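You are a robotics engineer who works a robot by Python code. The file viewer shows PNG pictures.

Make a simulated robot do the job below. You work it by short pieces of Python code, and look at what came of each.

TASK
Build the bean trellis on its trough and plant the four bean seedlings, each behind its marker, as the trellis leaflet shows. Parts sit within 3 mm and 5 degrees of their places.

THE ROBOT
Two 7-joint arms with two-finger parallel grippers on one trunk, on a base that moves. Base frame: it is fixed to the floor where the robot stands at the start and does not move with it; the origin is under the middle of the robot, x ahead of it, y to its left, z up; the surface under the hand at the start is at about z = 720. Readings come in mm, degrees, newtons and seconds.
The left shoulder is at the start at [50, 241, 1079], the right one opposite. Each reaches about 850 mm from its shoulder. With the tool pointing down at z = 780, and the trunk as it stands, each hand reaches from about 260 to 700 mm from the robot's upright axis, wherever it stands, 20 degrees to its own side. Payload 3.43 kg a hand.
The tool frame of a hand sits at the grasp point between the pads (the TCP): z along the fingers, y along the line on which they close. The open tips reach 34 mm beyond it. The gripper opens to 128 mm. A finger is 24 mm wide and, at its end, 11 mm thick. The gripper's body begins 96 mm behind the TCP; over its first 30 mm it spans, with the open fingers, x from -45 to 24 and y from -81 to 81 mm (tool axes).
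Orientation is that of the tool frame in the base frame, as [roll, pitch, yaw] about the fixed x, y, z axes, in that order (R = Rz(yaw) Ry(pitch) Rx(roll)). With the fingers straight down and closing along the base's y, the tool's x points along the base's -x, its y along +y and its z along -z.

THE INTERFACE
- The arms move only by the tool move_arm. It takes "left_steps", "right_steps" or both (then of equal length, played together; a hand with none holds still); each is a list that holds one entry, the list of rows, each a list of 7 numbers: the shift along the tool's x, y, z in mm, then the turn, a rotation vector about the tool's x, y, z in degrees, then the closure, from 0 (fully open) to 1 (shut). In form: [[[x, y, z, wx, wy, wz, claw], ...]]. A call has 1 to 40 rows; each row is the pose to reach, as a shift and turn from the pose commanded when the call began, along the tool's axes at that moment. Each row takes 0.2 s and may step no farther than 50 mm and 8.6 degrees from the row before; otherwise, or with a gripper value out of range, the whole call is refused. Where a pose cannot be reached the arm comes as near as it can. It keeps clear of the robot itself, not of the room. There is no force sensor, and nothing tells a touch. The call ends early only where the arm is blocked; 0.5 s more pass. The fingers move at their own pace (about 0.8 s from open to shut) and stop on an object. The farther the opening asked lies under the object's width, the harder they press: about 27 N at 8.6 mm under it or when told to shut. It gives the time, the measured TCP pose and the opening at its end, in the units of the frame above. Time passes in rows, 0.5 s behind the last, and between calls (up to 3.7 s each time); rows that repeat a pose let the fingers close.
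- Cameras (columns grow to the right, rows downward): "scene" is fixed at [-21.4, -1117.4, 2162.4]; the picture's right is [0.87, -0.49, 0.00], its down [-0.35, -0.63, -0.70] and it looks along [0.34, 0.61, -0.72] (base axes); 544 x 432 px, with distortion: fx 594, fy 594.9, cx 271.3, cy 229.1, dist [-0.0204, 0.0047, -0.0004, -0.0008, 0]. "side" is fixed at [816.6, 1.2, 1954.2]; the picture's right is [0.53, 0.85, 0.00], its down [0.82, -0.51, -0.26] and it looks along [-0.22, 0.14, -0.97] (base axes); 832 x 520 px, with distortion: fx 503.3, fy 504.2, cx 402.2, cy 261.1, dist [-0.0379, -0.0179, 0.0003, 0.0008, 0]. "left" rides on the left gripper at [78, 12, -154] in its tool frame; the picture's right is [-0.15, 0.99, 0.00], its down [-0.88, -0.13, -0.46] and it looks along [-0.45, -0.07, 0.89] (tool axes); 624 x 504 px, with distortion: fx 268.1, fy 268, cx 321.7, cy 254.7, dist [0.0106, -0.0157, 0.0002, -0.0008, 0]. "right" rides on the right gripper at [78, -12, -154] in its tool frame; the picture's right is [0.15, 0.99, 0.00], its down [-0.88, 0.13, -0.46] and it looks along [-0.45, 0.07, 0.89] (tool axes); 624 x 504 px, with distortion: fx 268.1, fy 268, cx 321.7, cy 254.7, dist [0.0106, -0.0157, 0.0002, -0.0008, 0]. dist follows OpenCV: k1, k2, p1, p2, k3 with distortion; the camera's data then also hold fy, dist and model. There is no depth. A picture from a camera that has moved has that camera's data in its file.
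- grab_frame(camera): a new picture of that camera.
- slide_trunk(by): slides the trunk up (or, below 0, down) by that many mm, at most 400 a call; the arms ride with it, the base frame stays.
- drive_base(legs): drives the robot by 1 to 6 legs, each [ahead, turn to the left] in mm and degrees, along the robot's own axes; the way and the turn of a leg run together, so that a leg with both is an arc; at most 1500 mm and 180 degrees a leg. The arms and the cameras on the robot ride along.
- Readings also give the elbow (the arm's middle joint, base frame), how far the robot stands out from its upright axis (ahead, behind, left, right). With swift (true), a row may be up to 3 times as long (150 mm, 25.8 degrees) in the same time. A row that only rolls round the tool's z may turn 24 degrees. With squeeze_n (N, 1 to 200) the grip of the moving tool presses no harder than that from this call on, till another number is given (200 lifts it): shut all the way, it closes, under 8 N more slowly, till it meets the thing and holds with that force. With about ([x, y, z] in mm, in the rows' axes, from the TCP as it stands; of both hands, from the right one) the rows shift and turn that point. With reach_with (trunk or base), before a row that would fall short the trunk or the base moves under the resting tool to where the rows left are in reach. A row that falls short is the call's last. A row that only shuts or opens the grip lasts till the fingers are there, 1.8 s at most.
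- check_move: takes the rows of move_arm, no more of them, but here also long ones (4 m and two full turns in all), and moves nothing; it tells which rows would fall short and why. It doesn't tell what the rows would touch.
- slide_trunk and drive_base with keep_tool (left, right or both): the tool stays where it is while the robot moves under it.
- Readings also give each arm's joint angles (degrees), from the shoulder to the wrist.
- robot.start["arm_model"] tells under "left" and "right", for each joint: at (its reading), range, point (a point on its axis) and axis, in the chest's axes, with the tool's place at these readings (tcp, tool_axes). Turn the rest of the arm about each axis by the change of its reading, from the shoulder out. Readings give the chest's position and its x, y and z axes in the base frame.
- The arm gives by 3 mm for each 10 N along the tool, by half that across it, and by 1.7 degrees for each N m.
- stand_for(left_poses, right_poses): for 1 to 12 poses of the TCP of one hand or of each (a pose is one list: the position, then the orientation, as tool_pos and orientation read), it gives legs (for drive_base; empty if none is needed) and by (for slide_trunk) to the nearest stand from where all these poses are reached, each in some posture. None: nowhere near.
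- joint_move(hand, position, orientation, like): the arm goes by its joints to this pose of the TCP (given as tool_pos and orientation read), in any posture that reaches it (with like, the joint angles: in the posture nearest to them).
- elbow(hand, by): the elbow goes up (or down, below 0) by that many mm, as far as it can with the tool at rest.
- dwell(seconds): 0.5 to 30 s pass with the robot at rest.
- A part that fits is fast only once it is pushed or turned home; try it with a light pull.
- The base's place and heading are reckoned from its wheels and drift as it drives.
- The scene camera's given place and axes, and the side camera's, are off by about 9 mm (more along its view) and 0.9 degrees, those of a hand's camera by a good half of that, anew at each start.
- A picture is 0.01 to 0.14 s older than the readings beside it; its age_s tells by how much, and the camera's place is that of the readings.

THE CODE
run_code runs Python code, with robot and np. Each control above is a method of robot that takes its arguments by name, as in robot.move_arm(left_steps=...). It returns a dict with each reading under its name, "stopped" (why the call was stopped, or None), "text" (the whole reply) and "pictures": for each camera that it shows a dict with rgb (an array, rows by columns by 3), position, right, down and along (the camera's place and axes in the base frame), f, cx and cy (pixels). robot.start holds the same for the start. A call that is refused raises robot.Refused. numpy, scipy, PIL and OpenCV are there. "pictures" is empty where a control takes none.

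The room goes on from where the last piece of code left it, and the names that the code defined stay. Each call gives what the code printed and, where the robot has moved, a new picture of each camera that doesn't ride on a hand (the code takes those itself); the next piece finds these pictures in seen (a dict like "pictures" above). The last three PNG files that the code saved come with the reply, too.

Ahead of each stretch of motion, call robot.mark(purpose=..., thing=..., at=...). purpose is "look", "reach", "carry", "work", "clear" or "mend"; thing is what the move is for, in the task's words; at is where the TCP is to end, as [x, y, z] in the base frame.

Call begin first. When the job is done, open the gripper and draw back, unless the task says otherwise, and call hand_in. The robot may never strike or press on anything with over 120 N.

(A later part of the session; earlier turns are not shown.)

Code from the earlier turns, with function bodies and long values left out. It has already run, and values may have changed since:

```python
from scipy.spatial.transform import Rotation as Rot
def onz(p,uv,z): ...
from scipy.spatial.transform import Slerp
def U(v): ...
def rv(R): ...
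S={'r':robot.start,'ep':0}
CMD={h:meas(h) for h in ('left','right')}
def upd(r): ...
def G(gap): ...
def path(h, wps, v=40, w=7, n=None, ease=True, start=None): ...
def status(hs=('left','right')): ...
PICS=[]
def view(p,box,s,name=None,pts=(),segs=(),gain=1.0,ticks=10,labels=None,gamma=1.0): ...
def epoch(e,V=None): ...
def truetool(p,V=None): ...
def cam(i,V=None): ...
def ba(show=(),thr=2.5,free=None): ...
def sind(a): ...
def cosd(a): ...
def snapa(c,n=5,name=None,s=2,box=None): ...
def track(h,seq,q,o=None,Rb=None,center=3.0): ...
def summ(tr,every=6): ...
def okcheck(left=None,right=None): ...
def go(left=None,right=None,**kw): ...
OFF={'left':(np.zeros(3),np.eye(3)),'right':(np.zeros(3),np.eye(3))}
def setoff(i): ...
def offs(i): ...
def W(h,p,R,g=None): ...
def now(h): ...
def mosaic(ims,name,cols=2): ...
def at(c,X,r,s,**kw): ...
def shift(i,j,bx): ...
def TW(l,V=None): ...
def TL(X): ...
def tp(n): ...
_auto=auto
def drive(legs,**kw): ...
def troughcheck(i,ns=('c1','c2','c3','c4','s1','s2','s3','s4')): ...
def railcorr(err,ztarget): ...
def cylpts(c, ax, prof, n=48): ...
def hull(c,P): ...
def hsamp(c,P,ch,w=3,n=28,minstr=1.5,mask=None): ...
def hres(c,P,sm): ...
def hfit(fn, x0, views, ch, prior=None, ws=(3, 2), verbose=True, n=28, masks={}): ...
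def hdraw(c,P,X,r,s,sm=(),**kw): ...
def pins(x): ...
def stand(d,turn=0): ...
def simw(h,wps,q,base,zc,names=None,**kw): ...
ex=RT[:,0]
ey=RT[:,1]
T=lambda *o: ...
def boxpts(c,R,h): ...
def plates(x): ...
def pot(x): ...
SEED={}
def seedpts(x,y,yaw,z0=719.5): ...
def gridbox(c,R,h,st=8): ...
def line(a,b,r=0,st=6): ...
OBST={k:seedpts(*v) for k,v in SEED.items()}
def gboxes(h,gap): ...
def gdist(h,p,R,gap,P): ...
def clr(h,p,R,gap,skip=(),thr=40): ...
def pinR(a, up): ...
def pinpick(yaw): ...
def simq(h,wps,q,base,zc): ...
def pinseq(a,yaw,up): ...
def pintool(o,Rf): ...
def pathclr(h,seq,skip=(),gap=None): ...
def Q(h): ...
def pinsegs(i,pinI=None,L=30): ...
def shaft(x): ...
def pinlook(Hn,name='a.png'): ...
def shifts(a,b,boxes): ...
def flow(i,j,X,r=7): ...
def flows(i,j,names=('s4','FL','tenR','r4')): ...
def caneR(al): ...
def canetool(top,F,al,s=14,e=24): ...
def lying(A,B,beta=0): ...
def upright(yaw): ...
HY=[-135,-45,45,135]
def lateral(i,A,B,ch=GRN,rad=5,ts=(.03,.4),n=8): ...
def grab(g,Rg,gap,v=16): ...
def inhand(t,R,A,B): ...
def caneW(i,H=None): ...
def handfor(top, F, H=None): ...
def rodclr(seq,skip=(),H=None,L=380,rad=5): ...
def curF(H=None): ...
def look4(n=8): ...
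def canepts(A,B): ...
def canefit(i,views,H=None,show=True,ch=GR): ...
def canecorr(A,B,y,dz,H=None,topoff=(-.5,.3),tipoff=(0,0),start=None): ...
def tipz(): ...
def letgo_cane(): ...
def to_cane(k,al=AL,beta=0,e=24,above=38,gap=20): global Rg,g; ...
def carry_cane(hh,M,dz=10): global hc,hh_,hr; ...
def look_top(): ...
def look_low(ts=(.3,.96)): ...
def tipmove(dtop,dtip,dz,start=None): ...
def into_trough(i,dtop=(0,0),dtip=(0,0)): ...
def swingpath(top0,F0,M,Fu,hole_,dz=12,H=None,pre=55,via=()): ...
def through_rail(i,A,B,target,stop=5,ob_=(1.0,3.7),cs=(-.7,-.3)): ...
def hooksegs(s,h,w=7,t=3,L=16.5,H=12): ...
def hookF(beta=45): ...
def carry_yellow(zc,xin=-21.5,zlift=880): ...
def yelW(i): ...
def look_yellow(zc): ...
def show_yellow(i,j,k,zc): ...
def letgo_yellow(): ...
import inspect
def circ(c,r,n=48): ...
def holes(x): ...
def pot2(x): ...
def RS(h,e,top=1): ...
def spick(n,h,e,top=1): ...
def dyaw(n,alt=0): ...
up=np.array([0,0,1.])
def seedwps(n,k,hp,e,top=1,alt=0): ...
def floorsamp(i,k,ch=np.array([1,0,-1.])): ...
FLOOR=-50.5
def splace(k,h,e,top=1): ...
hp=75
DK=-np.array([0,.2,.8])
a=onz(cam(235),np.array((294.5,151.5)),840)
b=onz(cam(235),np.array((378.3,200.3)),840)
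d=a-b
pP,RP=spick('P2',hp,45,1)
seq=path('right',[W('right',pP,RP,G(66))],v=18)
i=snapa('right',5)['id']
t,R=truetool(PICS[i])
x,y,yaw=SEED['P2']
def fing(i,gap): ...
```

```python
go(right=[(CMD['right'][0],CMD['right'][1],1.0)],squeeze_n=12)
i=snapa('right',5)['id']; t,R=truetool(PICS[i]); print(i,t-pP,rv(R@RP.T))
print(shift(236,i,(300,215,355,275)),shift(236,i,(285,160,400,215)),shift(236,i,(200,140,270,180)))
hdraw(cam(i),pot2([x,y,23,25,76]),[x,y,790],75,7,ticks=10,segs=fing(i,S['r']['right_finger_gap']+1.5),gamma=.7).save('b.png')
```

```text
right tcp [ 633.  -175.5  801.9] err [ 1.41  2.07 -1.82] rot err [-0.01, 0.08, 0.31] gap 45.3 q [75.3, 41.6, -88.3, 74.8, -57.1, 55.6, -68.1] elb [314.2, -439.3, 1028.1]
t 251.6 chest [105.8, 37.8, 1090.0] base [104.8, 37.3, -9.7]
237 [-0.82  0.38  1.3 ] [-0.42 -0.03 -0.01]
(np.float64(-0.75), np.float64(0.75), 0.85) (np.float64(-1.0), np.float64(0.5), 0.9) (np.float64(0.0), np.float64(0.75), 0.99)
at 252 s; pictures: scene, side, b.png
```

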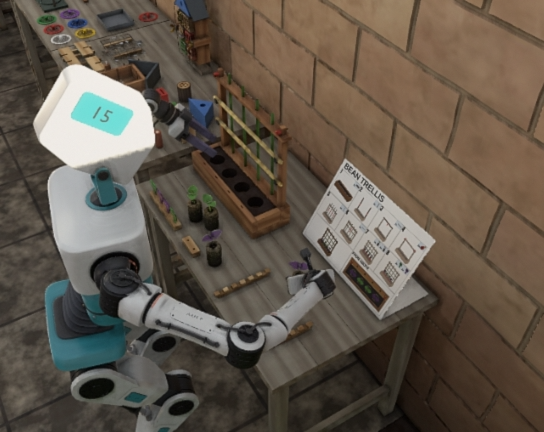

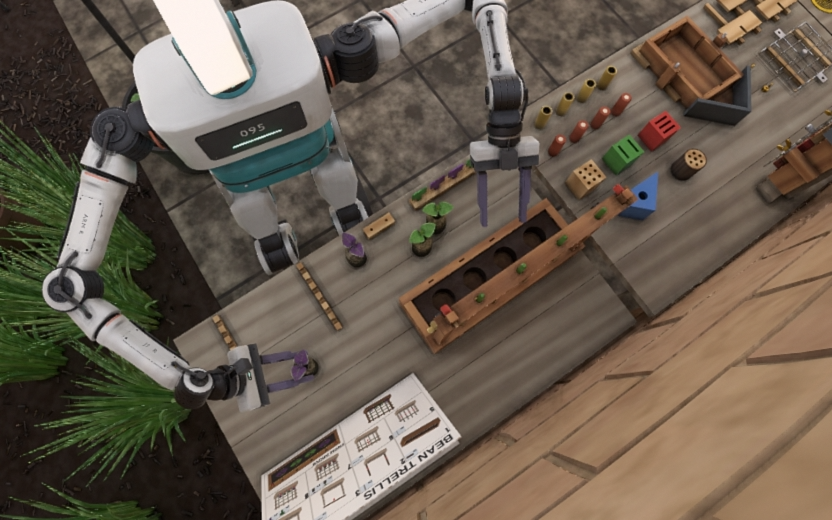

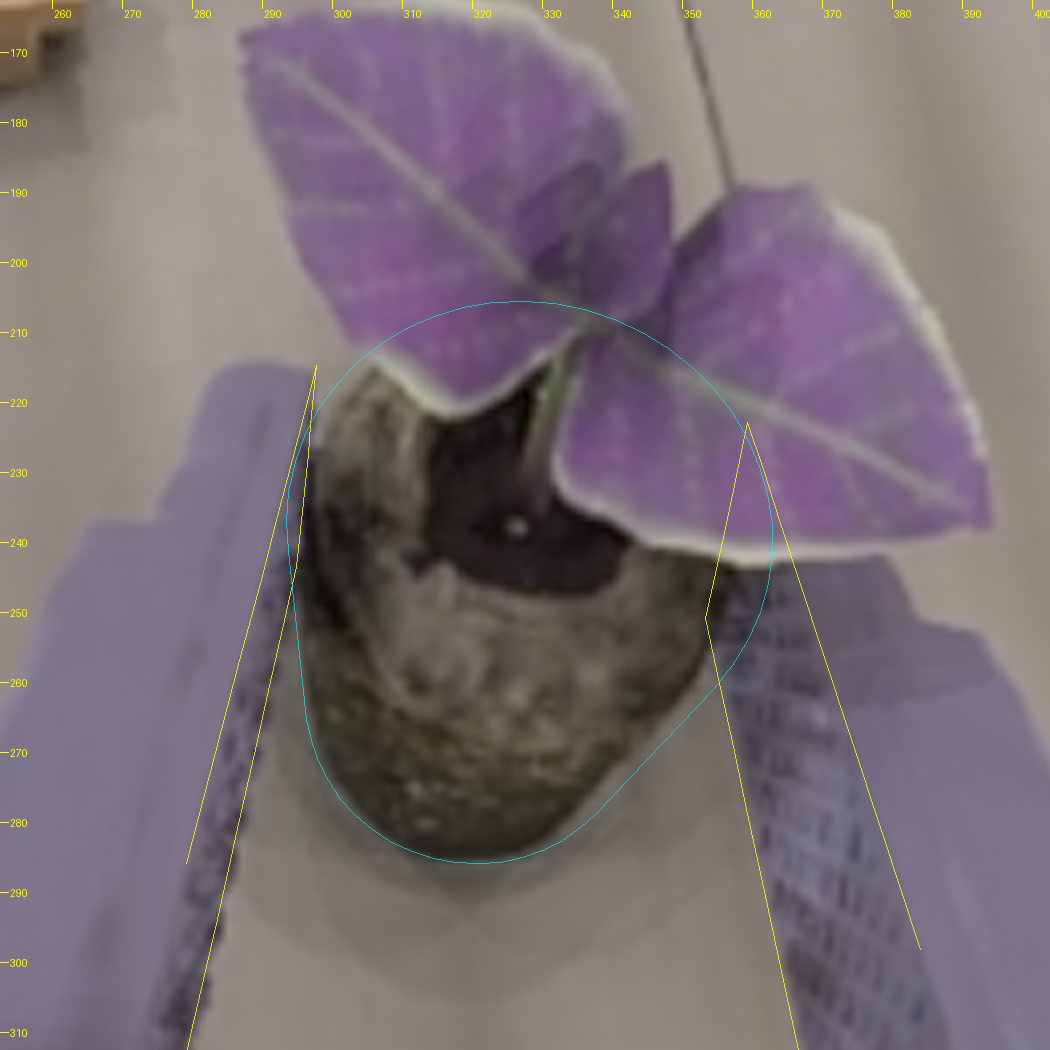

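```python
HAND={}
def inhand(h,i,n,z0=719.5):
    t,R=truetool(PICS[i]); b=R.T@(np.array([*SEED[n][:2],z0])-t); a=R.T@up; l=R.T@np.array([cosd(SEED[n][2]),sind(SEED[n][2]),0])
    print('base in tool',b,'axis',a); b[1]=0; a[1]=0; a=U(a); HAND[h]=dict(b=b,a=a,l=U(l-a*(l@a)),n=n)
def potpose(h,k,dz,dy,alt=0):
    # tool pose that stands the held pot upright dz above the floor of hole k, leaves along the trough
    H=HAND[h]; t,R=now(h); A=np.column_stack([H['l'],np.cross(H['a'],H['l']),H['a']])
    best=None
    for s in(1,-1):
        B=np.column_stack([s*ey,np.cross(up,s*ey),up]); Rn=B@A.T
        if best is None or Rn[0,2]>best[0,2]: best=Rn
    return TW([-67,HY[k]+dy,FLOOR+dz])-best@H['b'],best
def heldpts(h,p,R):
    H=HAND[h]; A=np.column_stack([H['l'],np.cross(H['a'],H['l']),H['a']]); return p+(H['b']+seedpts(0,0,0,0)@A.T)@R.T
from scipy.spatial import cKDTree
def heldclr(h,seq,skip=()):
    te,Re=epoch(S['ep']); m={}
    for p,R,g_ in seq:
        P=heldpts(h,Re@p+te+OFF[h][0],Re@R)
        for n,O in OBST.items():
            if n in skip: continue
            d=cKDTree(O).query(P)[0].min()
            if d<40: m[n]=round(min(m.get(n,99),d),1)
    return m
inhand('right',237,'P2'); OBST.pop('P2'); setoff(237)
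pq,Rq=potpose('right',0,62,0); print(pq,Rq[:,2])
pn,Rn=now('right'); Rm=Slerp([0,1],Rot.from_matrix([Rn,Rq]))
seq=path('right',[W('right',pn+[0,4,35],Rn),W('right',pn+[0,70,95],Rm(.15).as_matrix()),W('right',pq+[-15,-90,14],Rm(.8).as_matrix()),W('right',pq,Rq)],v=32,w=6)
print(len(seq),pathclr('right',seq),heldclr('right',seq)); summ(track('right',seq,Q('right')),4); print(okcheck(right=seq))
```

```text
base in tool [-46.86   0.69  69.95] axis [ 0.7   0.   -0.71]
[664.29 185.77 893.95] [ 0.62  0.32 -0.71]
15 {'hkR': (35.8, 2), 'yl': (37.3, 2)} {'trough': np.float64(21.5), 'hkR': np.float64(28.8), 'yl': np.float64(26.1), 'c1': np.float64(38.9)}
  max err 0.0 min margin 11 min elbow z 1034
      [ 76.  43. -86.  78. -59.  57. -65.] [ 310. -443. 1034.] 0.0
      [ 82.  40. -83.  93. -76.  52. -30.] [ 327. -432. 1058.] 0.0
      [  85.   23.  -87.   99. -111.   50.   25.] [ 384. -359. 1067.] 0.0
      [  90.   -3.  -94.   83. -126.   58.   58.] [ 424. -224. 1089.] 0.0
      [  86.  -12.  -91.   74. -130.   62.   59.] [ 423. -179. 1070.] 0.0
True
at 252 s; pictures: scene, side
```

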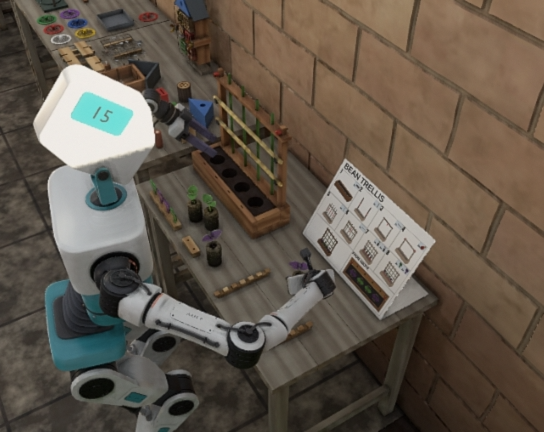

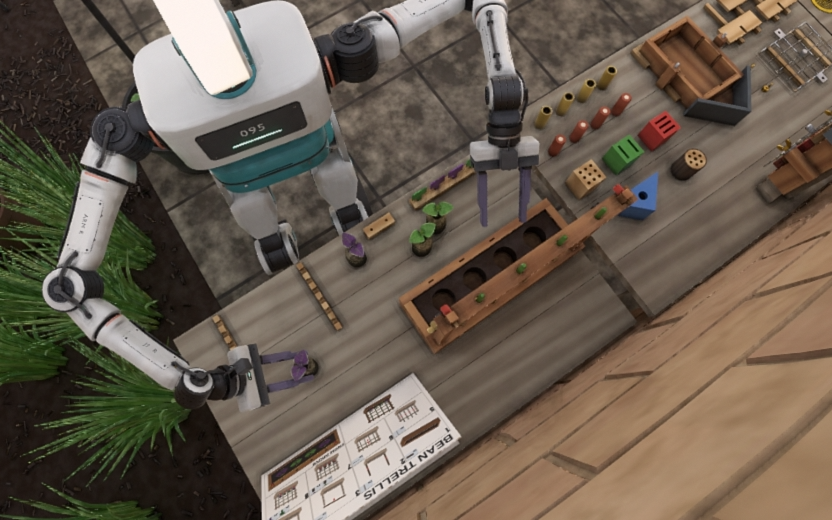

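```python
robot.mark(purpose='carry',thing='purple bean seedling',at=(pq-62*up).tolist())
go(right=seq,squeeze_n=8)
ids=look4(6); print(ids); il,isd,isc,ir=ids
t,R=truetool(PICS[ir]); H=HAND['right']; B=t+R@H['b']; print('pot base local',TL(B),'tilt',R@H['a'],offs(ir)[0],rv(offs(ir)[1]))
def potw(B,a): return [cylpts(B,a,[(0,21),(3,23),(72,24.5),(76,21)])]
hs=[{'s':circ(TW([-67,y,-6]),28),'c':(255,255,0,160)} for y in HY]
mosaic([hdraw(cam(il),potw(B,R@H['a']),B+20*up,60,7,segs=hs,gamma=.6),hdraw(cam(ir),potw(B,R@H['a']),B+50*up,105,4,segs=hs,gamma=.6,ticks=20)],'a.png',2)
view(cam(ir),(0,0,624,504),1.8,name='c.png',ticks=50,segs=hs,pts=[tp(n) for n in('c1','c2','c3','c4','s1','s2','s3','s4')],gamma=.8)
print(shift(237,ir,(305,225,350,275)))
```

```text
right tcp [662.7 185.8 894. ] err [ 1.11  1.98 -1.46] rot err [0.22, 0.43, 0.35] gap 40.2 q [98.3, -13.7, -104.6, 72.9, -117.9, 50.5, 65.9] elb [422.5, -168.8, 1128.6]
t 255.2 chest [105.9, 37.6, 1090.5] base [104.8, 37.3, -9.7]
[238, 239, 240, 241]
pot base local [ -68.28 -134.65   12.82] tilt [ 0.01 -0.    1.  ] [ 1.39  2.48 -0.15] [0.26 0.42 0.41]
(np.float64(0.5), np.float64(0.5), 0.85)
at 255 s; pictures: scene, side, a.png, c.png
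```

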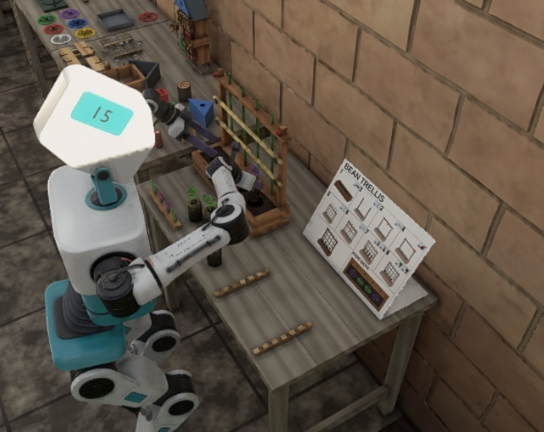

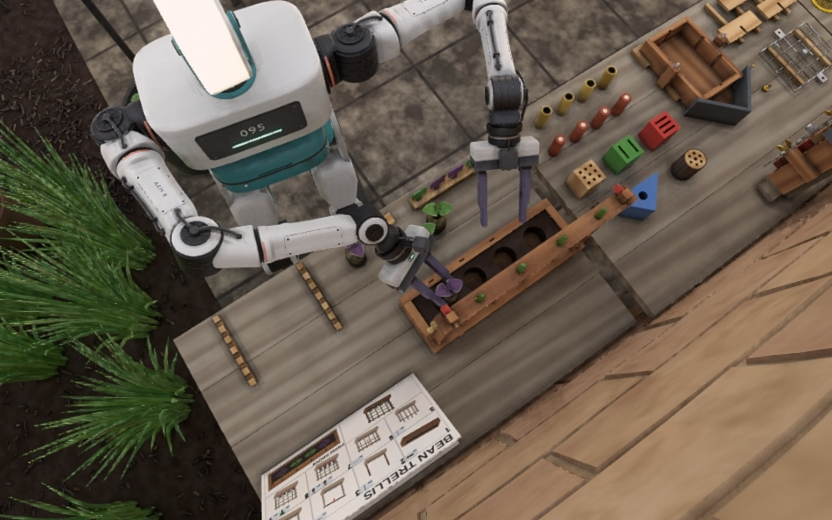

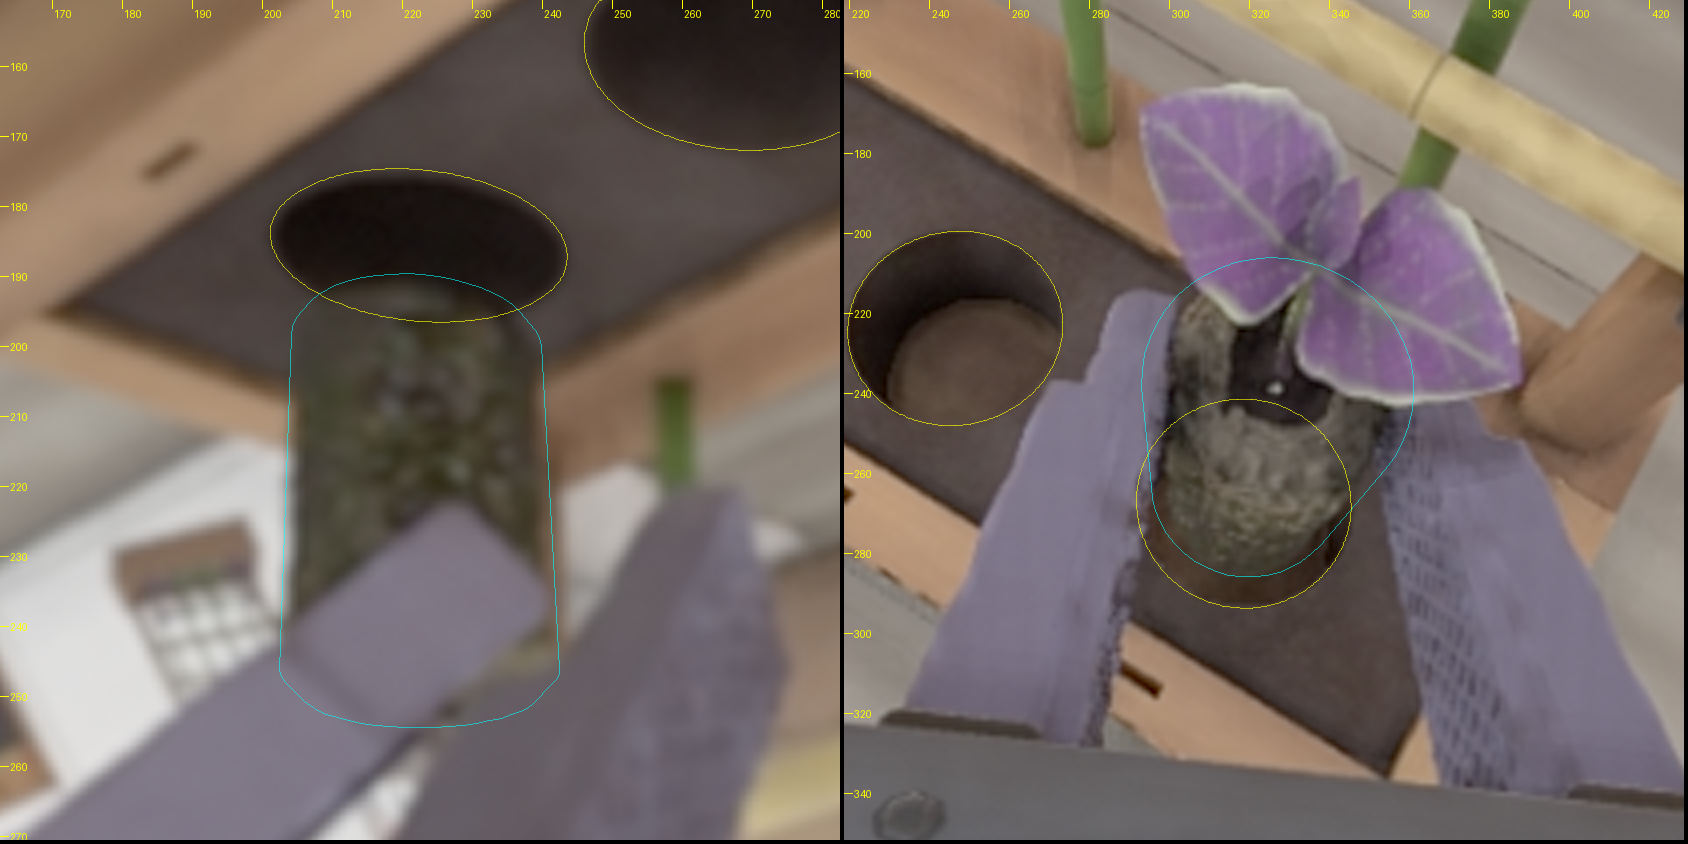

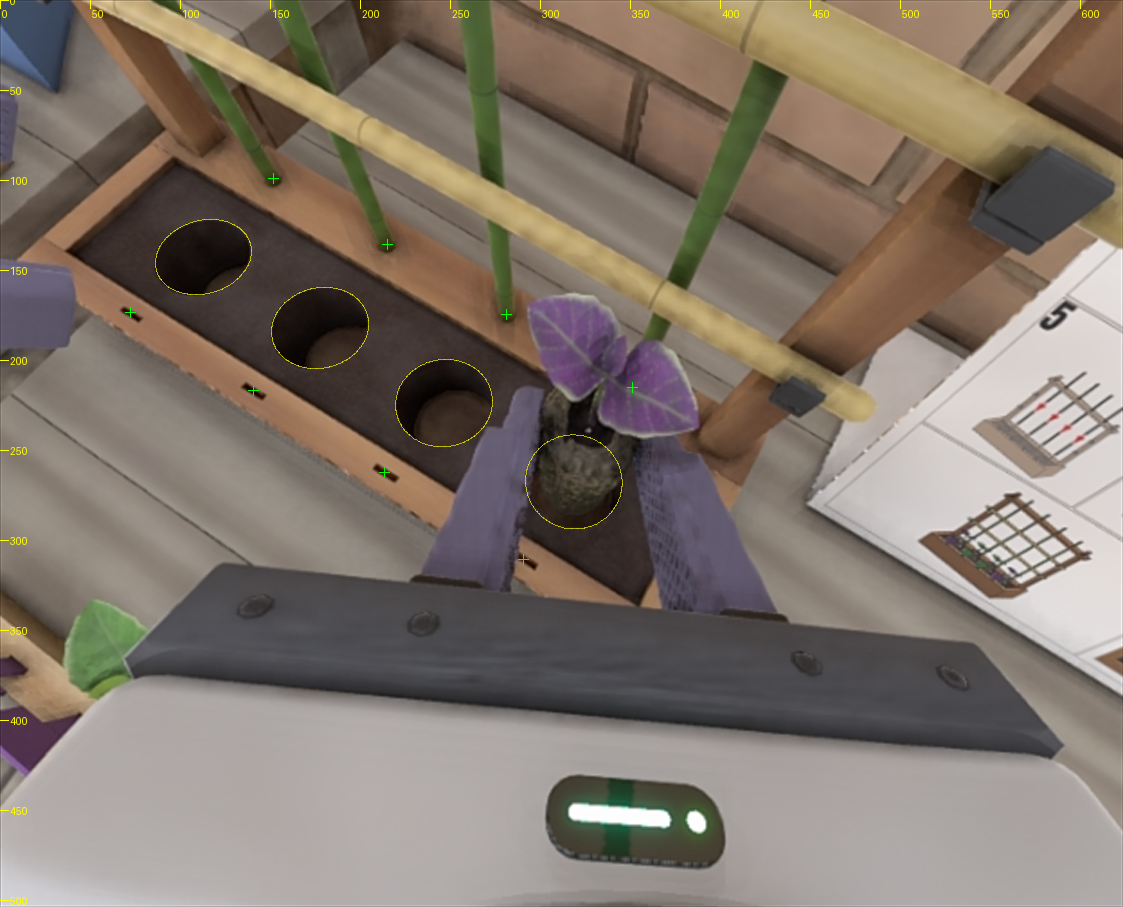

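```python
troughcheck(241,('s1','s2','s3','s4')); troughcheck(238,('s1','s2','s3','s4'))
def holefit(i,ks,verbose=True):
    f=lambda x:[circ(TW([-67+x[0],y+x[1],-6]),28+x[2])[:-1] for y in HY]
    x,sm=hfit(f,[0,0,0],[(cam(i),ks)],np.array([.3,.0,-1.3]),prior=[20,20,2],n=40,verbose=False); 
    if verbose: print('holes',i,ks,x,[len(s[2]) for s in sm])
    return x
holefit(241,[1]);holefit(241,[2]);holefit(241,[3]);holefit(238,[0]);holefit(238,[1]);holefit(232,[0]);holefit(232,[1])
floorsamp(241,1); floorsamp(241,2); floorsamp(241,3)
print(S['r']['text'][:600])
```

```text
trough {'s2': [0.1, -0.2], 's3': [-0.3, -0.3], 's4': [-0.5, -0.7]}
trough {'s1': [0.3, 0.1], 's2': [-0.2, 0.0], 's3': [-0.4, -0.1], 's4': [-0.4, -0.3]}
holes 241 [1] [0.01 0.28 0.11] [37]
holes 241 [2] [-0.13  0.62 -0.05] [40]
holes 241 [3] [-0.57  0.54 -0.02] [40]
holes 238 [0] [ 0.77 -0.97 -0.37] [35]
holes 238 [1] [ 0.37 -0.69 -0.39] [40]
holes 232 [0] [ 0.97 -0.75 -0.63] [40]
holes 232 [1] [ 0.88 -0.65 -0.36] [40]
241 1 lum edge -50.0 colour edge -51.0 [21. 19. 16. 13. 11.  7.  3.  2.  2.  3.  3.]
241 2 lum edge -51.0 colour edge -51.0 [24. 23. 21. 19. 14.  8.  4.  4.  5.  5.  6.]
241 3 lum edge -51.0 colour edge -50.0 [38. 34. 30. 26. 20. 10.  4.  5.  5.  5.  6.]
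clock: 255.2
left_tool_pos: [598.9, 380.3, 954.2]
left_orientation: [-179.9, 45.1, 155.0]
left_finger_gap: 71.7
left_joint angles: [98.0, 107.1, -89.9, 125.6, 89.7, -52.7, 4.3]
left_elbow: [175.5, 576.6, 1081.9]
right_tool_pos: [662.7, 185.8, 894.0]
right_orientation: [-179.5, -44.4, 27.3]
right_finger_gap: 40.2
right_joint angles: [98.3, -13.7, -104.6, 72.9, -117.9, 50.5, 65.9]
right_elbow: [422.5, -168.8, 1128.6]
right joints allow a turn about the tool's z of: [130.0, -70.0]
trunk travel left (down, up): [-263.0, 138.0]
robot x, y, heading: [104.8, 37.3, -9.7]
stands out: [569.0, 280.0, 599
at 255 s; pictures: none, as the robot has not moved
```

```python
setoff(241); pq,Rq=potpose('right',0,0.3,0); pq=pq+0.3*ex
seq=path('right',[W('right',pq+48*up,Rq),W('right',pq,Rq)],v=13); print(len(seq),pathclr('right',seq))
go(right=seq)
ids=look4(6); print(ids); il,isd,isc,ir=ids
t,R=truetool(PICS[ir]); H=HAND['right']; B=t+R@H['b']; print('pot base local',TL(B),'tilt',R@H['a'],offs(ir)[0],rv(offs(ir)[1]))
troughcheck(ir,('s1','s2','s3','s4'))
mosaic([hdraw(cam(il),potw(B,R@H['a']),B+70*up,60,7,segs=hs,gamma=.6),hdraw(cam(ir),potw(B,R@H['a']),B+50*up,70,6,segs=hs,gamma=.6,ticks=20)],'a.png',2)
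print(shift(241,ir,(305,225,350,275)))
```

```text
6 {'trough': (0.1, 0), 'G1': (39.0, 5)}
right tcp [663.6 185.2 832.4] err [0.92 1.26 0.  ] rot err [0.28, 0.22, 0.06] gap 40.0 q [91.3, -15.4, -109.5, 70.2, -126.2, 47.3, 70.9] elb [422.9, -162.3, 1090.6]
t 256.8 chest [105.8, 37.7, 1090.5] base [104.8, 37.3, -9.7]
[242, 243, 244, 245]
pot base local [ -66.61 -135.84  -50.36] tilt [-0. -0.  1.] [ 1.34  1.65 -0.34] [0.32 0.33 0.08]
trough {'s2': [-0.1, -0.6], 's3': [-0.4, -0.9]}
(np.float64(0.0), np.float64(-0.25), 0.95)
at 257 s; pictures: scene, side, a.png
```

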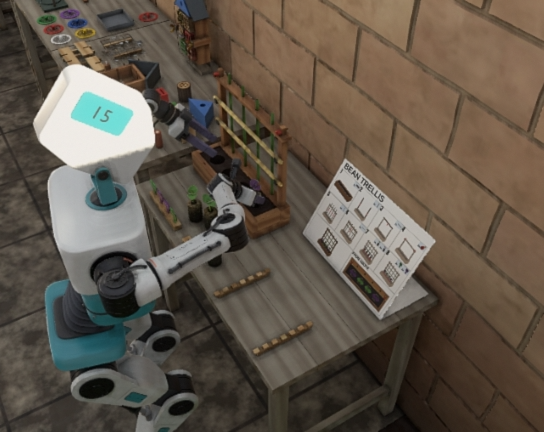

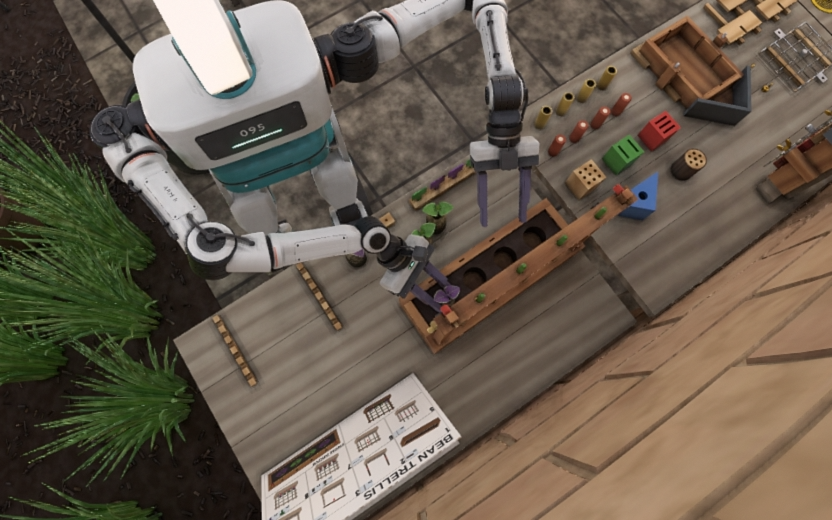

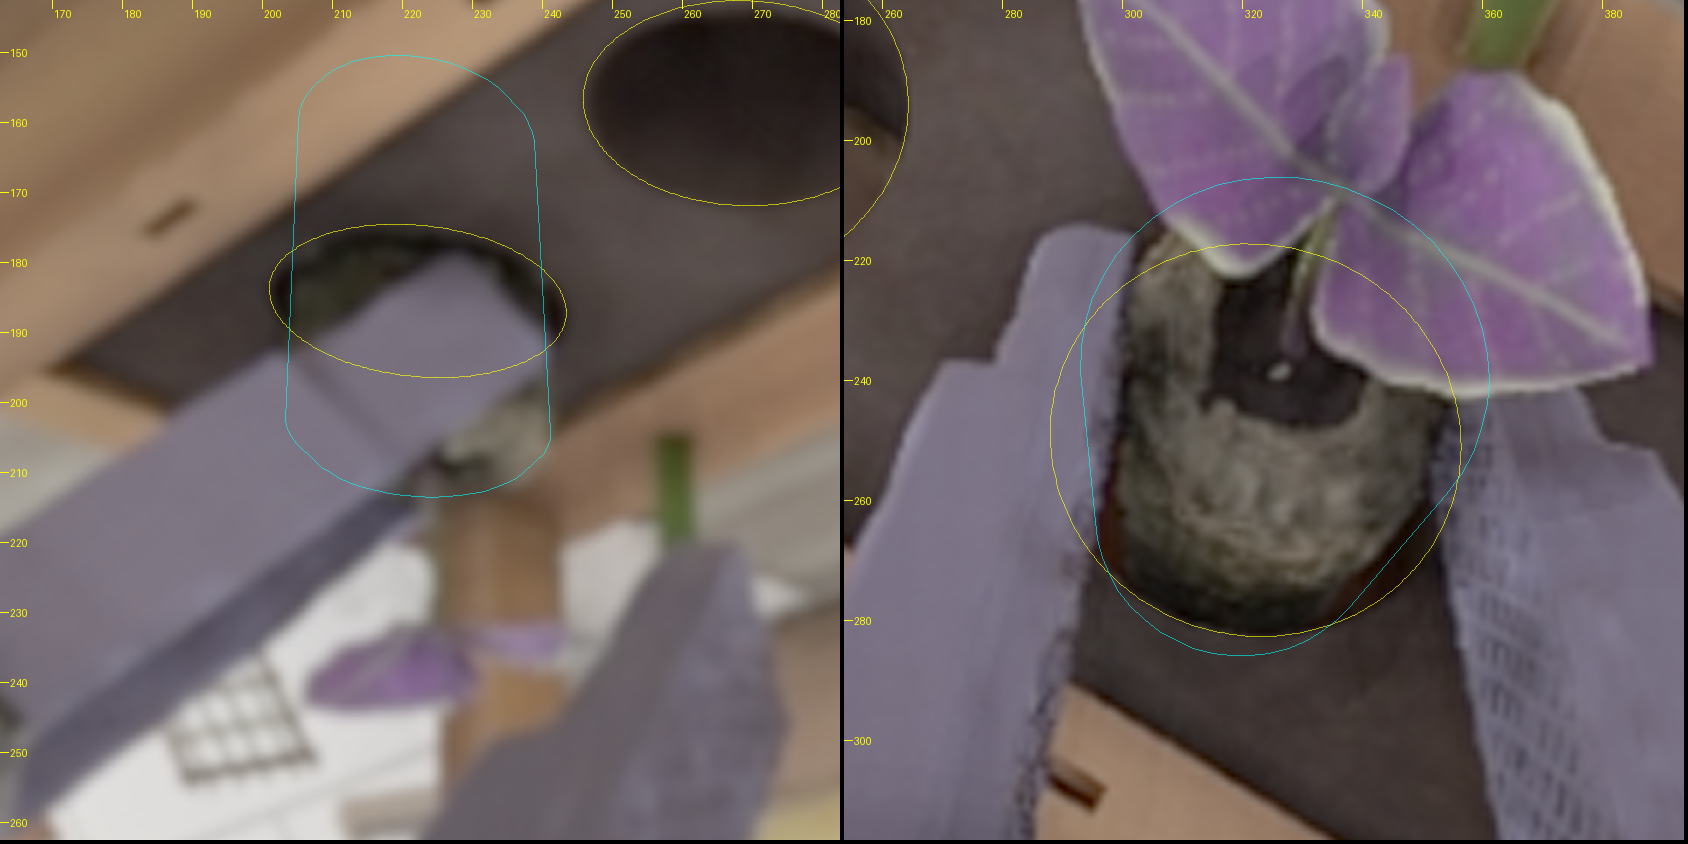

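```python
robot.mark(purpose='clear',thing='purple bean seedling',at=[480,-150,1000])
go(right=[(CMD['right'][0],CMD['right'][1],G(64))])
ids=look4(6); print(ids); il,isd,isc,ir=ids
B=TW([-67,HY[0],FLOOR])
mosaic([hdraw(cam(il),potw(B,up),B+70*up,60,7,segs=hs,gamma=.6),hdraw(cam(ir),potw(B,up),B+70*up,85,5,segs=hs+[[B+123*up-38*ey,B+123*up+38*ey]],gamma=.6,ticks=20)],'a.png',2)
print(shift(236,ir,(305,225,350,275)),shift(236,ir,(285,160,400,215)))
# compare with the in-hand picture before closing: same relative pose means no slip
t0,R0_=truetool(PICS[236]); t,R=truetool(PICS[ir]); print('pot if unshifted',TL(t+R@R0_.T@(np.array([*SEED['P2'][:2],719.5])-t0))); troughcheck(ir,('s1','s2','s3'))
```

```text
right tcp [663.6 185.2 832.4] err [0.92 1.26 0.  ] rot err [0.28, 0.22, 0.06] gap 63.9 q [91.3, -15.4, -109.5, 70.1, -126.1, 47.4, 70.9] elb [422.9, -162.3, 1090.6]
t 257.5 chest [105.8, 37.7, 1090.5] base [104.8, 37.3, -9.7]
[246, 247, 248, 249]
(np.float64(-1.25), np.float64(0.75), 0.88) (np.float64(-3.75), np.float64(1.5), 0.28)
pot if unshifted [ -66.   -136.35  -49.63]
trough {'s1': [0.3, -0.8], 's2': [0.2, -0.9], 's3': [-0.1, -1.2]}
at 258 s; pictures: scene, side, a.png
```

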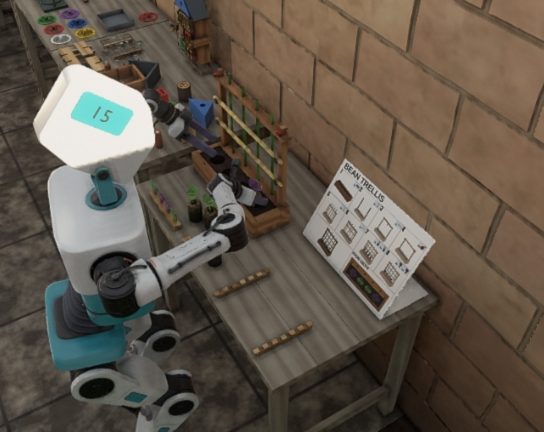

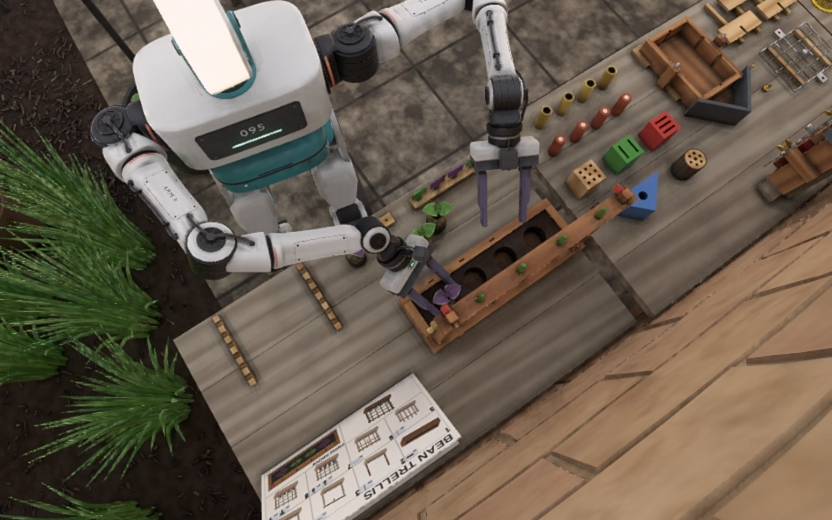

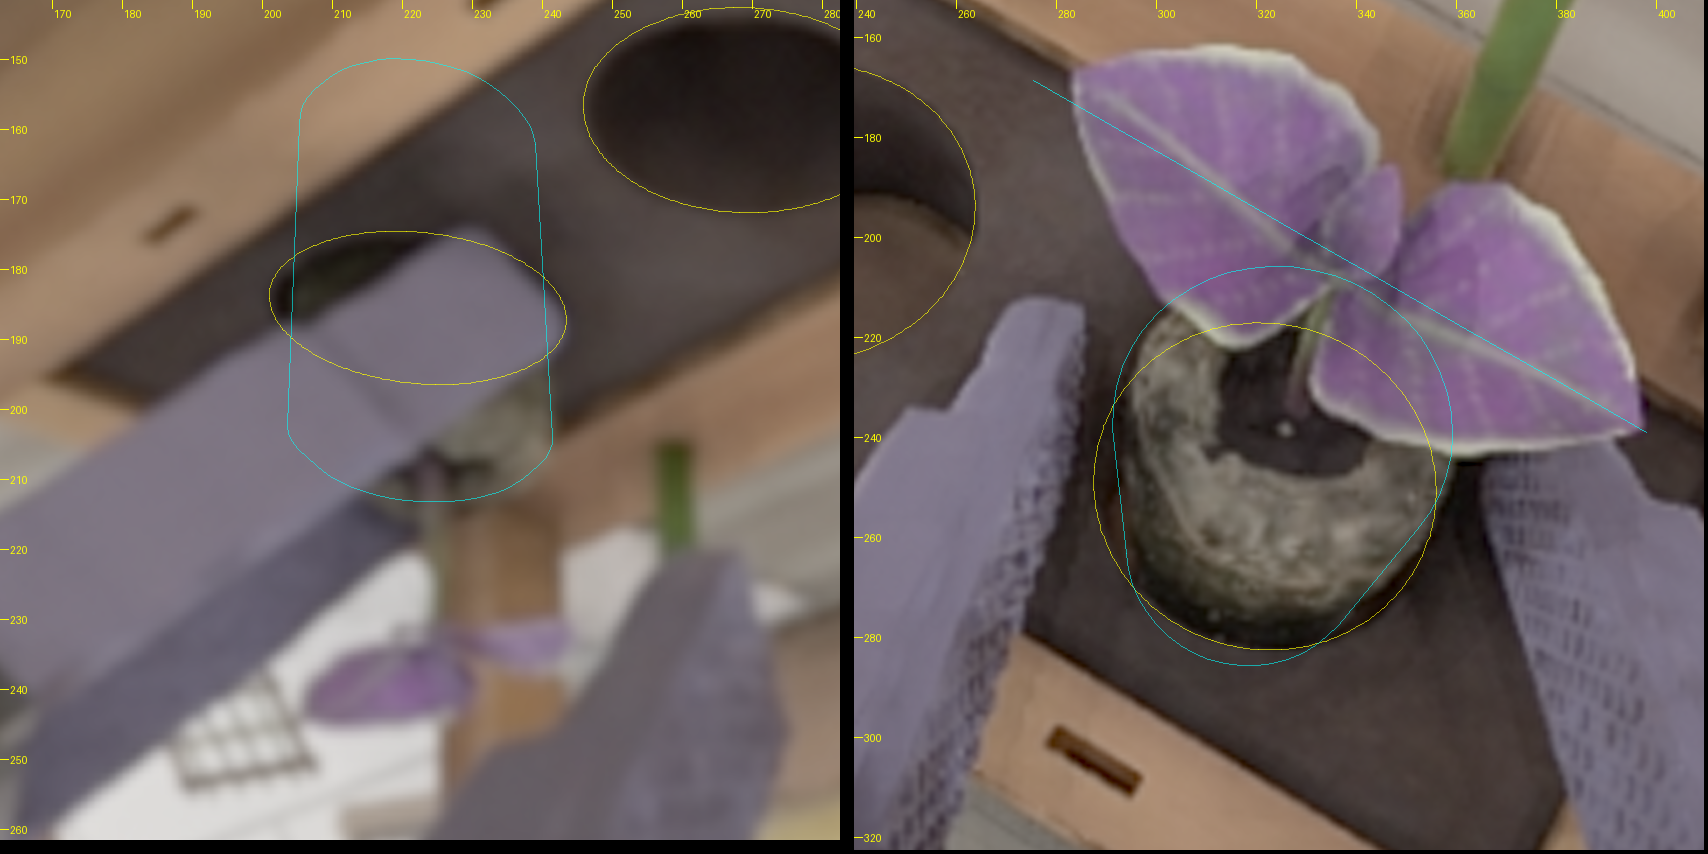

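```python
OBST['S1']=seedpts(*TW([-67,HY[0],0])[:2],92.4,799.9+FLOOR)
pn,Rn=now('right'); Rp=RS(32,45,1)
seq=path('right',[W('right',pn-72*Rn[:,2],Rn),W('right',pn-105*Rn[:,2]+[0,-40,20],Rn),W('right',[570,-110,980],Rp)],v=30)
print(len(seq),pathclr('right',seq)); summ(track('right',seq,Q('right')),4)
robot.mark(purpose='clear',thing='purple bean seedling',at=[570,-110,980])
go(right=seq)
ids=look4(6); print(ids); il,isd,isc,ir=ids
B=TW([-67,HY[0],FLOOR])
def potfit(views,B0,ch=DK,masks={}):
    f=lambda x:[cylpts([x[0],x[1],x[2]],[x[3],x[4],57.3],[(0,21),(3,23),(72,25),(76,21)])]
    return hfit(f,[*B0,0,0],[(cam(i),[0]) for i in views],ch,prior=[20,20,1,1,1],n=48,masks=masks)
mosaic([hdraw(cam(il),potw(B,up),B+70*up,60,7,segs=hs+[[B+123*up-38*ey,B+123*up+38*ey]],gamma=.6),hdraw(cam(isd),potw(B,up),B+70*up,30,14,segs=hs+[[B+123*up-38*ey,B+123*up+38*ey]],gamma=.7,ticks=20)],'a.png',2)
flows(233,isd,('s4','FL','FR','tenR','r4'))
```

```text
14 {'trough': (12.8, 0), 'postR': (38.6, 2), 'S1': (5.7, 2)}
  max err 0.2 min margin 10 min elbow z 1096
      [  92.  -13. -107.   76. -128.   51.   73.] [ 422. -172. 1096.] 0.0
      [  98.    3.  -97.  101. -127.   64.   74.] [ 419. -255. 1129.] 0.0
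      [ 100.   24.  -93.  117. -121.   63.   65.] [ 380. -361. 1142.] 0.0
      [  95.   47.  -84.  125. -111.   61.   43.] [ 300. -456. 1111.] 0.2
      [  93.   49.  -81.  125. -110.   61.   40.] [ 290. -464. 1103.] 0.2
right tcp [ 572.7 -110.1  977.5] err [ 3.36  2.14 -2.65] rot err [0.4, -0.07, 0.23] gap 63.9 q [113.6, 47.9, -106.1, 124.4, -107.2, 46.3, 45.9] elb [281.8, -461.0, 1174.0]
t 260.8 chest [103.9, 36.7, 1093.6] base [104.8, 37.4, -9.7]
[250, 251, 252, 253]
   s4 [-0.03 -0.04] 0.08 mm along x -0.1
   FL [-0.01 -0.01] 0.02 mm along x -0.0
   FR [ 0.13 -0.08] 0.05 mm along x 0.0
   tenR [ 0.01 -0.  ] 0.01 mm along x 0.0
   r4 [-0.08  0.01] 0.07 mm along x -0.1
at 261 s; pictures: scene, side, a.png
```

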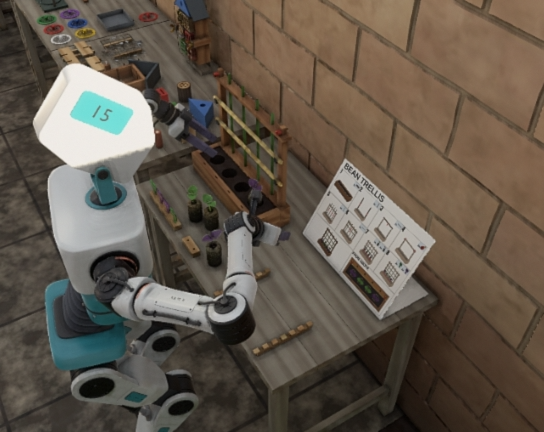

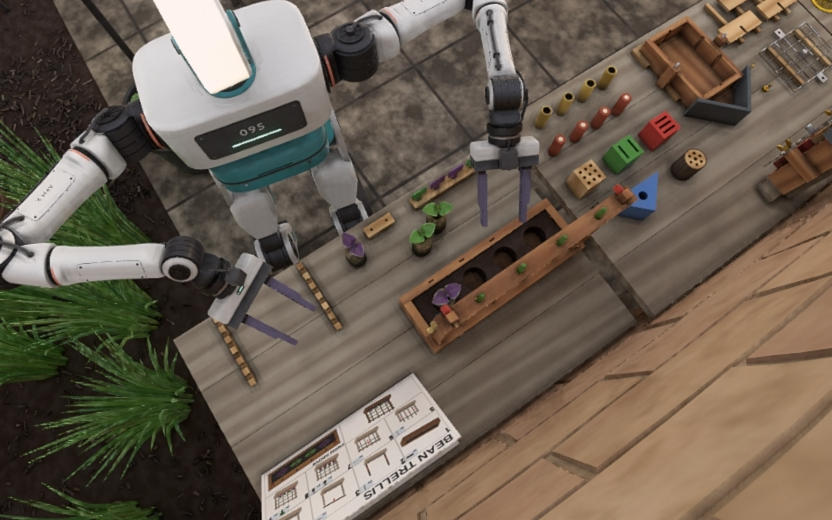

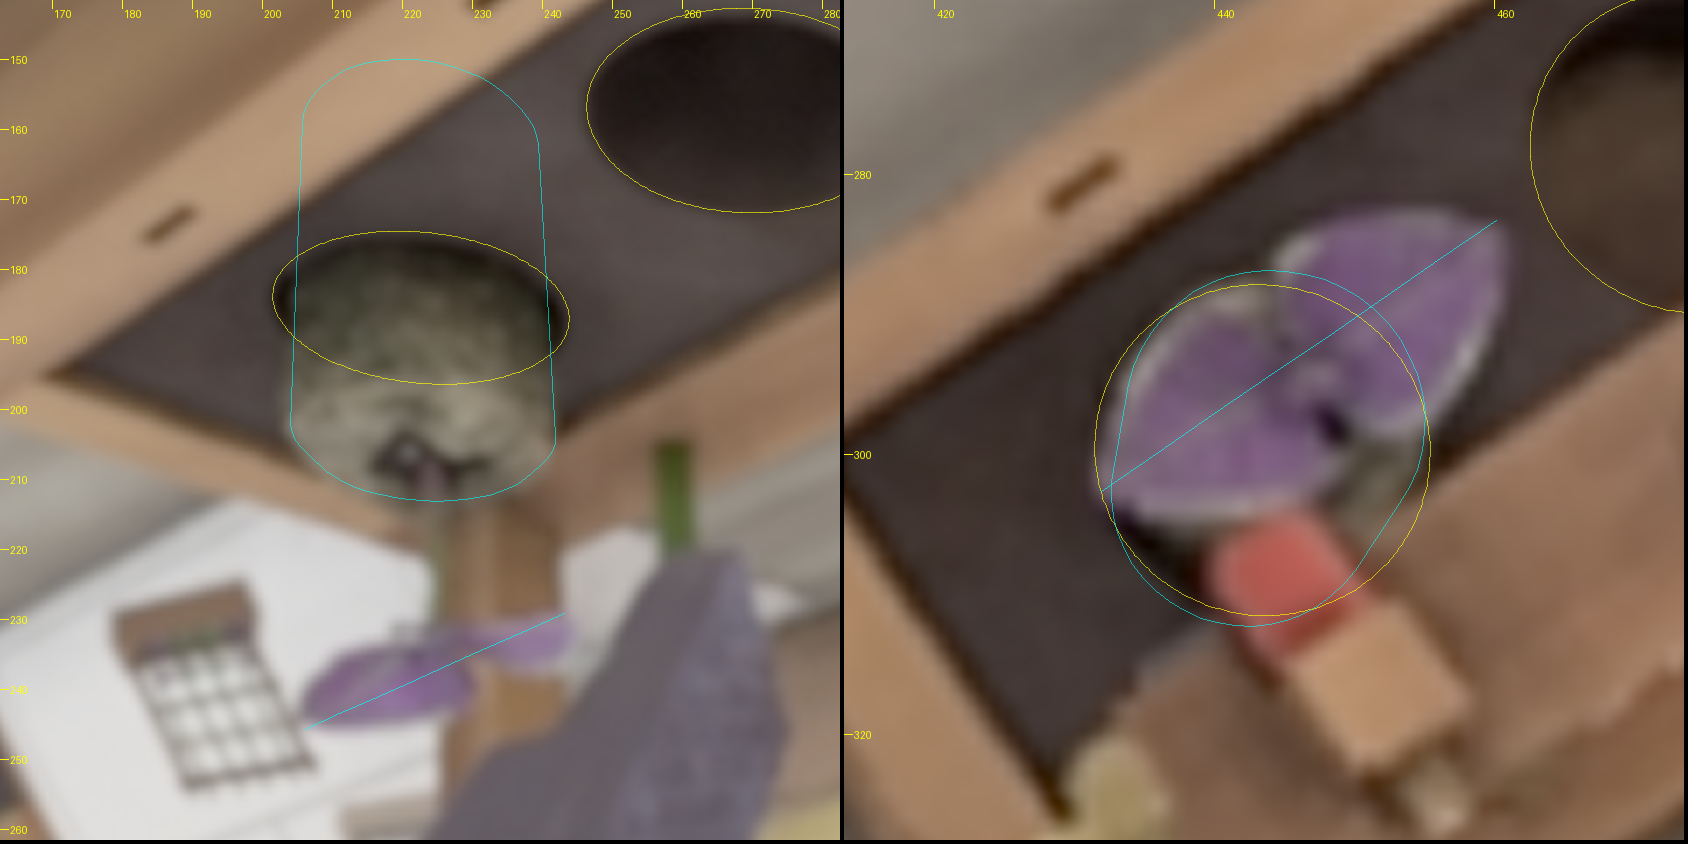

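```python
q0=Q('left')
def seedwps(n,k,hp,e,top=1,alt=0):
    p,R=spick(n,hp,e,top); q,Rq=splace(k,hp+dyaw(n,alt),e,top)
    return [(p-65*R[:,2]+5*up,R),(p,R),(p+95*up,R),(q+62*up,Rq),(q,Rq),(q-70*Rq[:,2],Rq)]
for d in(-70,):
    for zc in(1190,1205,1220):
      for h2,h1,hP in((-25,-5,-60),(-30,-18,-60),(-35,-28,-65)):
        base=stand(d); out=[]; q=q0
        for n,k,hp_ in(('G2',2,h2),('G1',1,h1),('P1',3,hP)):
            r=simq('left',seedwps(n,k,hp_,45,-1),q,base,zc); q=r[-1]; out.append('%s err %.0f marg %.0f q6 %.0f q2 %.0f'%(n,r[0],r[1],r[2],r[4]))
        print(d,zc,h2,h1,hP,' | '.join(out))
for n,hp_ in(('G2',-25),('G2',-32),('G1',-5),('G1',-18),('P1',-60)):
    p,R=spick(n,hp_,45,-1); print(n,hp_,clr('left',p,R,66),clr('left',p-65*R[:,2],R,70))
```

```text
-70 1190 -25 -5 -60 G2 err 0 marg 4 q6 27 q2 110 | G1 err 0 marg 4 q6 47 q2 79 | P1 err 0 marg 11 q6 35 q2 77
-70 1190 -30 -18 -60 G2 err 0 marg 4 q6 21 q2 110 | G1 err 0 marg 5 q6 33 q2 83 | P1 err 0 marg 11 q6 33 q2 78
-70 1190 -35 -28 -65 G2 err 0 marg 5 q6 15 q2 110 | G1 err 0 marg 9 q6 26 q2 87 | P1 err 0 marg 13 q6 27 q2 80
-70 1205 -25 -5 -60 G2 err 0 marg 4 q6 26 q2 110 | G1 err 0 marg 6 q6 45 q2 77 | P1 err 0 marg 12 q6 33 q2 76
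-70 1205 -30 -18 -60 G2 err 0 marg 4 q6 20 q2 110 | G1 err 0 marg 7 q6 31 q2 81 | P1 err 0 marg 12 q6 31 q2 77
-70 1205 -35 -28 -65 G2 err 0 marg 4 q6 14 q2 110 | G1 err 0 marg 11 q6 23 q2 85 | P1 err 0 marg 14 q6 25 q2 78
-70 1220 -25 -5 -60 G2 err 0 marg 4 q6 26 q2 110 | G1 err 0 marg 8 q6 44 q2 76 | P1 err 0 marg 14 q6 31 q2 74
-70 1220 -30 -18 -60 G2 err 0 marg 3 q6 20 q2 110 | G1 err 0 marg 10 q6 29 q2 80 | P1 err 0 marg 14 q6 29 q2 76
-70 1220 -35 -28 -65 G2 err 0 marg 4 q6 13 q2 110 | G1 err 0 marg 13 q6 20 q2 83 | P1 err 0 marg 16 q6 23 q2 77
G2 -25 {'G2': (10.0, 0), 'G1': (15.1, 0), 'M0': (26.8, 1)} {'G2': (14.6, 0), 'M0': (28.6, 0)}
G2 -32 {'G2': (8.4, 3), 'G1': (20.3, 0), 'M0': (23.4, 1)} {'G2': (12.6, 2), 'M0': (27.5, 0)}
G1 -5 {'G2': (-7.5, 3), 'G1': (7.9, 3)} {'G2': (-5.5, 2), 'G1': (11.8, 2)}
G1 -18 {'G2': (-7.2, 3), 'G1': (7.5, 3)} {'G2': (-5.2, 2), 'G1': (11.3, 2)}
P1 -60 {'P1': (7.6, 1)} {'P1': (11.4, 0)}
at 261 s; pictures: none, as the robot has not moved
```

```python
pG,RG=spick('G2',-25.3,45,-1)
robot.mark(purpose='reach',thing='green bean seedling',at=pG.tolist())
offR=OFF['right']; offL=offs(250)
drive([[-70,0]])
z0=S['r']['chest position'][2]; r=robot.slide_trunk(by=118.,keep_tool='left'); upd(r); dz=r['chest position'][2]-z0
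CMD['right']=(CMD['right'][0]+[0,0,dz],CMD['right'][1]); print(r['stopped'],dz); status()
ids=look4(6); print(ids); il,isd,isc,ir=ids
view(cam(il),(0,0,624,504),1.8,name='a.png',ticks=50,segs=hs,pts=[tp(n) for n in('c1','c2','c3','c4','s1','s2','s3','s4')],gamma=.8)
troughcheck(il,('s1','s2','s3','s4')); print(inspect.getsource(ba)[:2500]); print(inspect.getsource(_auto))
```

```text
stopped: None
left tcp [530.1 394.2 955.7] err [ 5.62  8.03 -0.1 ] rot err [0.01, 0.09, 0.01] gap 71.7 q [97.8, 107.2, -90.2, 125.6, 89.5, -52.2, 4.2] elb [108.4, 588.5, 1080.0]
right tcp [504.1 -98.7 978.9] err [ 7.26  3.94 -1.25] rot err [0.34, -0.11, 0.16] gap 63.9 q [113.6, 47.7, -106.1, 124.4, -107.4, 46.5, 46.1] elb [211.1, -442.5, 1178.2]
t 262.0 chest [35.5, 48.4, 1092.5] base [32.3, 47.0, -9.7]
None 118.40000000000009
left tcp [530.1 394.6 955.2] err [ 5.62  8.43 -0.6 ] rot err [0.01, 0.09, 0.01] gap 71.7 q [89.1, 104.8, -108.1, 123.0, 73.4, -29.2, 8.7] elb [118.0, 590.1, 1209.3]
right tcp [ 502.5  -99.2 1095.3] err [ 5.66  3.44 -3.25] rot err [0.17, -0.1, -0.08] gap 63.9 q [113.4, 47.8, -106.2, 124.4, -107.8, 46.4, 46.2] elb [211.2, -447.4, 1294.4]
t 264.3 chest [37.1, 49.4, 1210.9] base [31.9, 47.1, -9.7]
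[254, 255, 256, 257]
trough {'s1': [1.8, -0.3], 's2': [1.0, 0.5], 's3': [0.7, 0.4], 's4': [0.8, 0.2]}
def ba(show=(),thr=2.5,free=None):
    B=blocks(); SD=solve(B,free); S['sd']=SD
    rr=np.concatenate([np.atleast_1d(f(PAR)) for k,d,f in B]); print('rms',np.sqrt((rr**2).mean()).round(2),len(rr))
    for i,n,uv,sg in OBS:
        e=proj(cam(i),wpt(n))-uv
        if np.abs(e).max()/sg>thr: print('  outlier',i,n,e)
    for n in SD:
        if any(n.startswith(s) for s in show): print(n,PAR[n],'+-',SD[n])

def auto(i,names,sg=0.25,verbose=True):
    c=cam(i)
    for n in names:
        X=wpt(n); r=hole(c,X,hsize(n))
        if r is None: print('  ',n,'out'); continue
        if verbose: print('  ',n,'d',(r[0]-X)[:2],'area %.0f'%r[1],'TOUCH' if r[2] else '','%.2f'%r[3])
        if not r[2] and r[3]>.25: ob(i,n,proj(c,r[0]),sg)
at 264 s; pictures: scene, side, a.png
```

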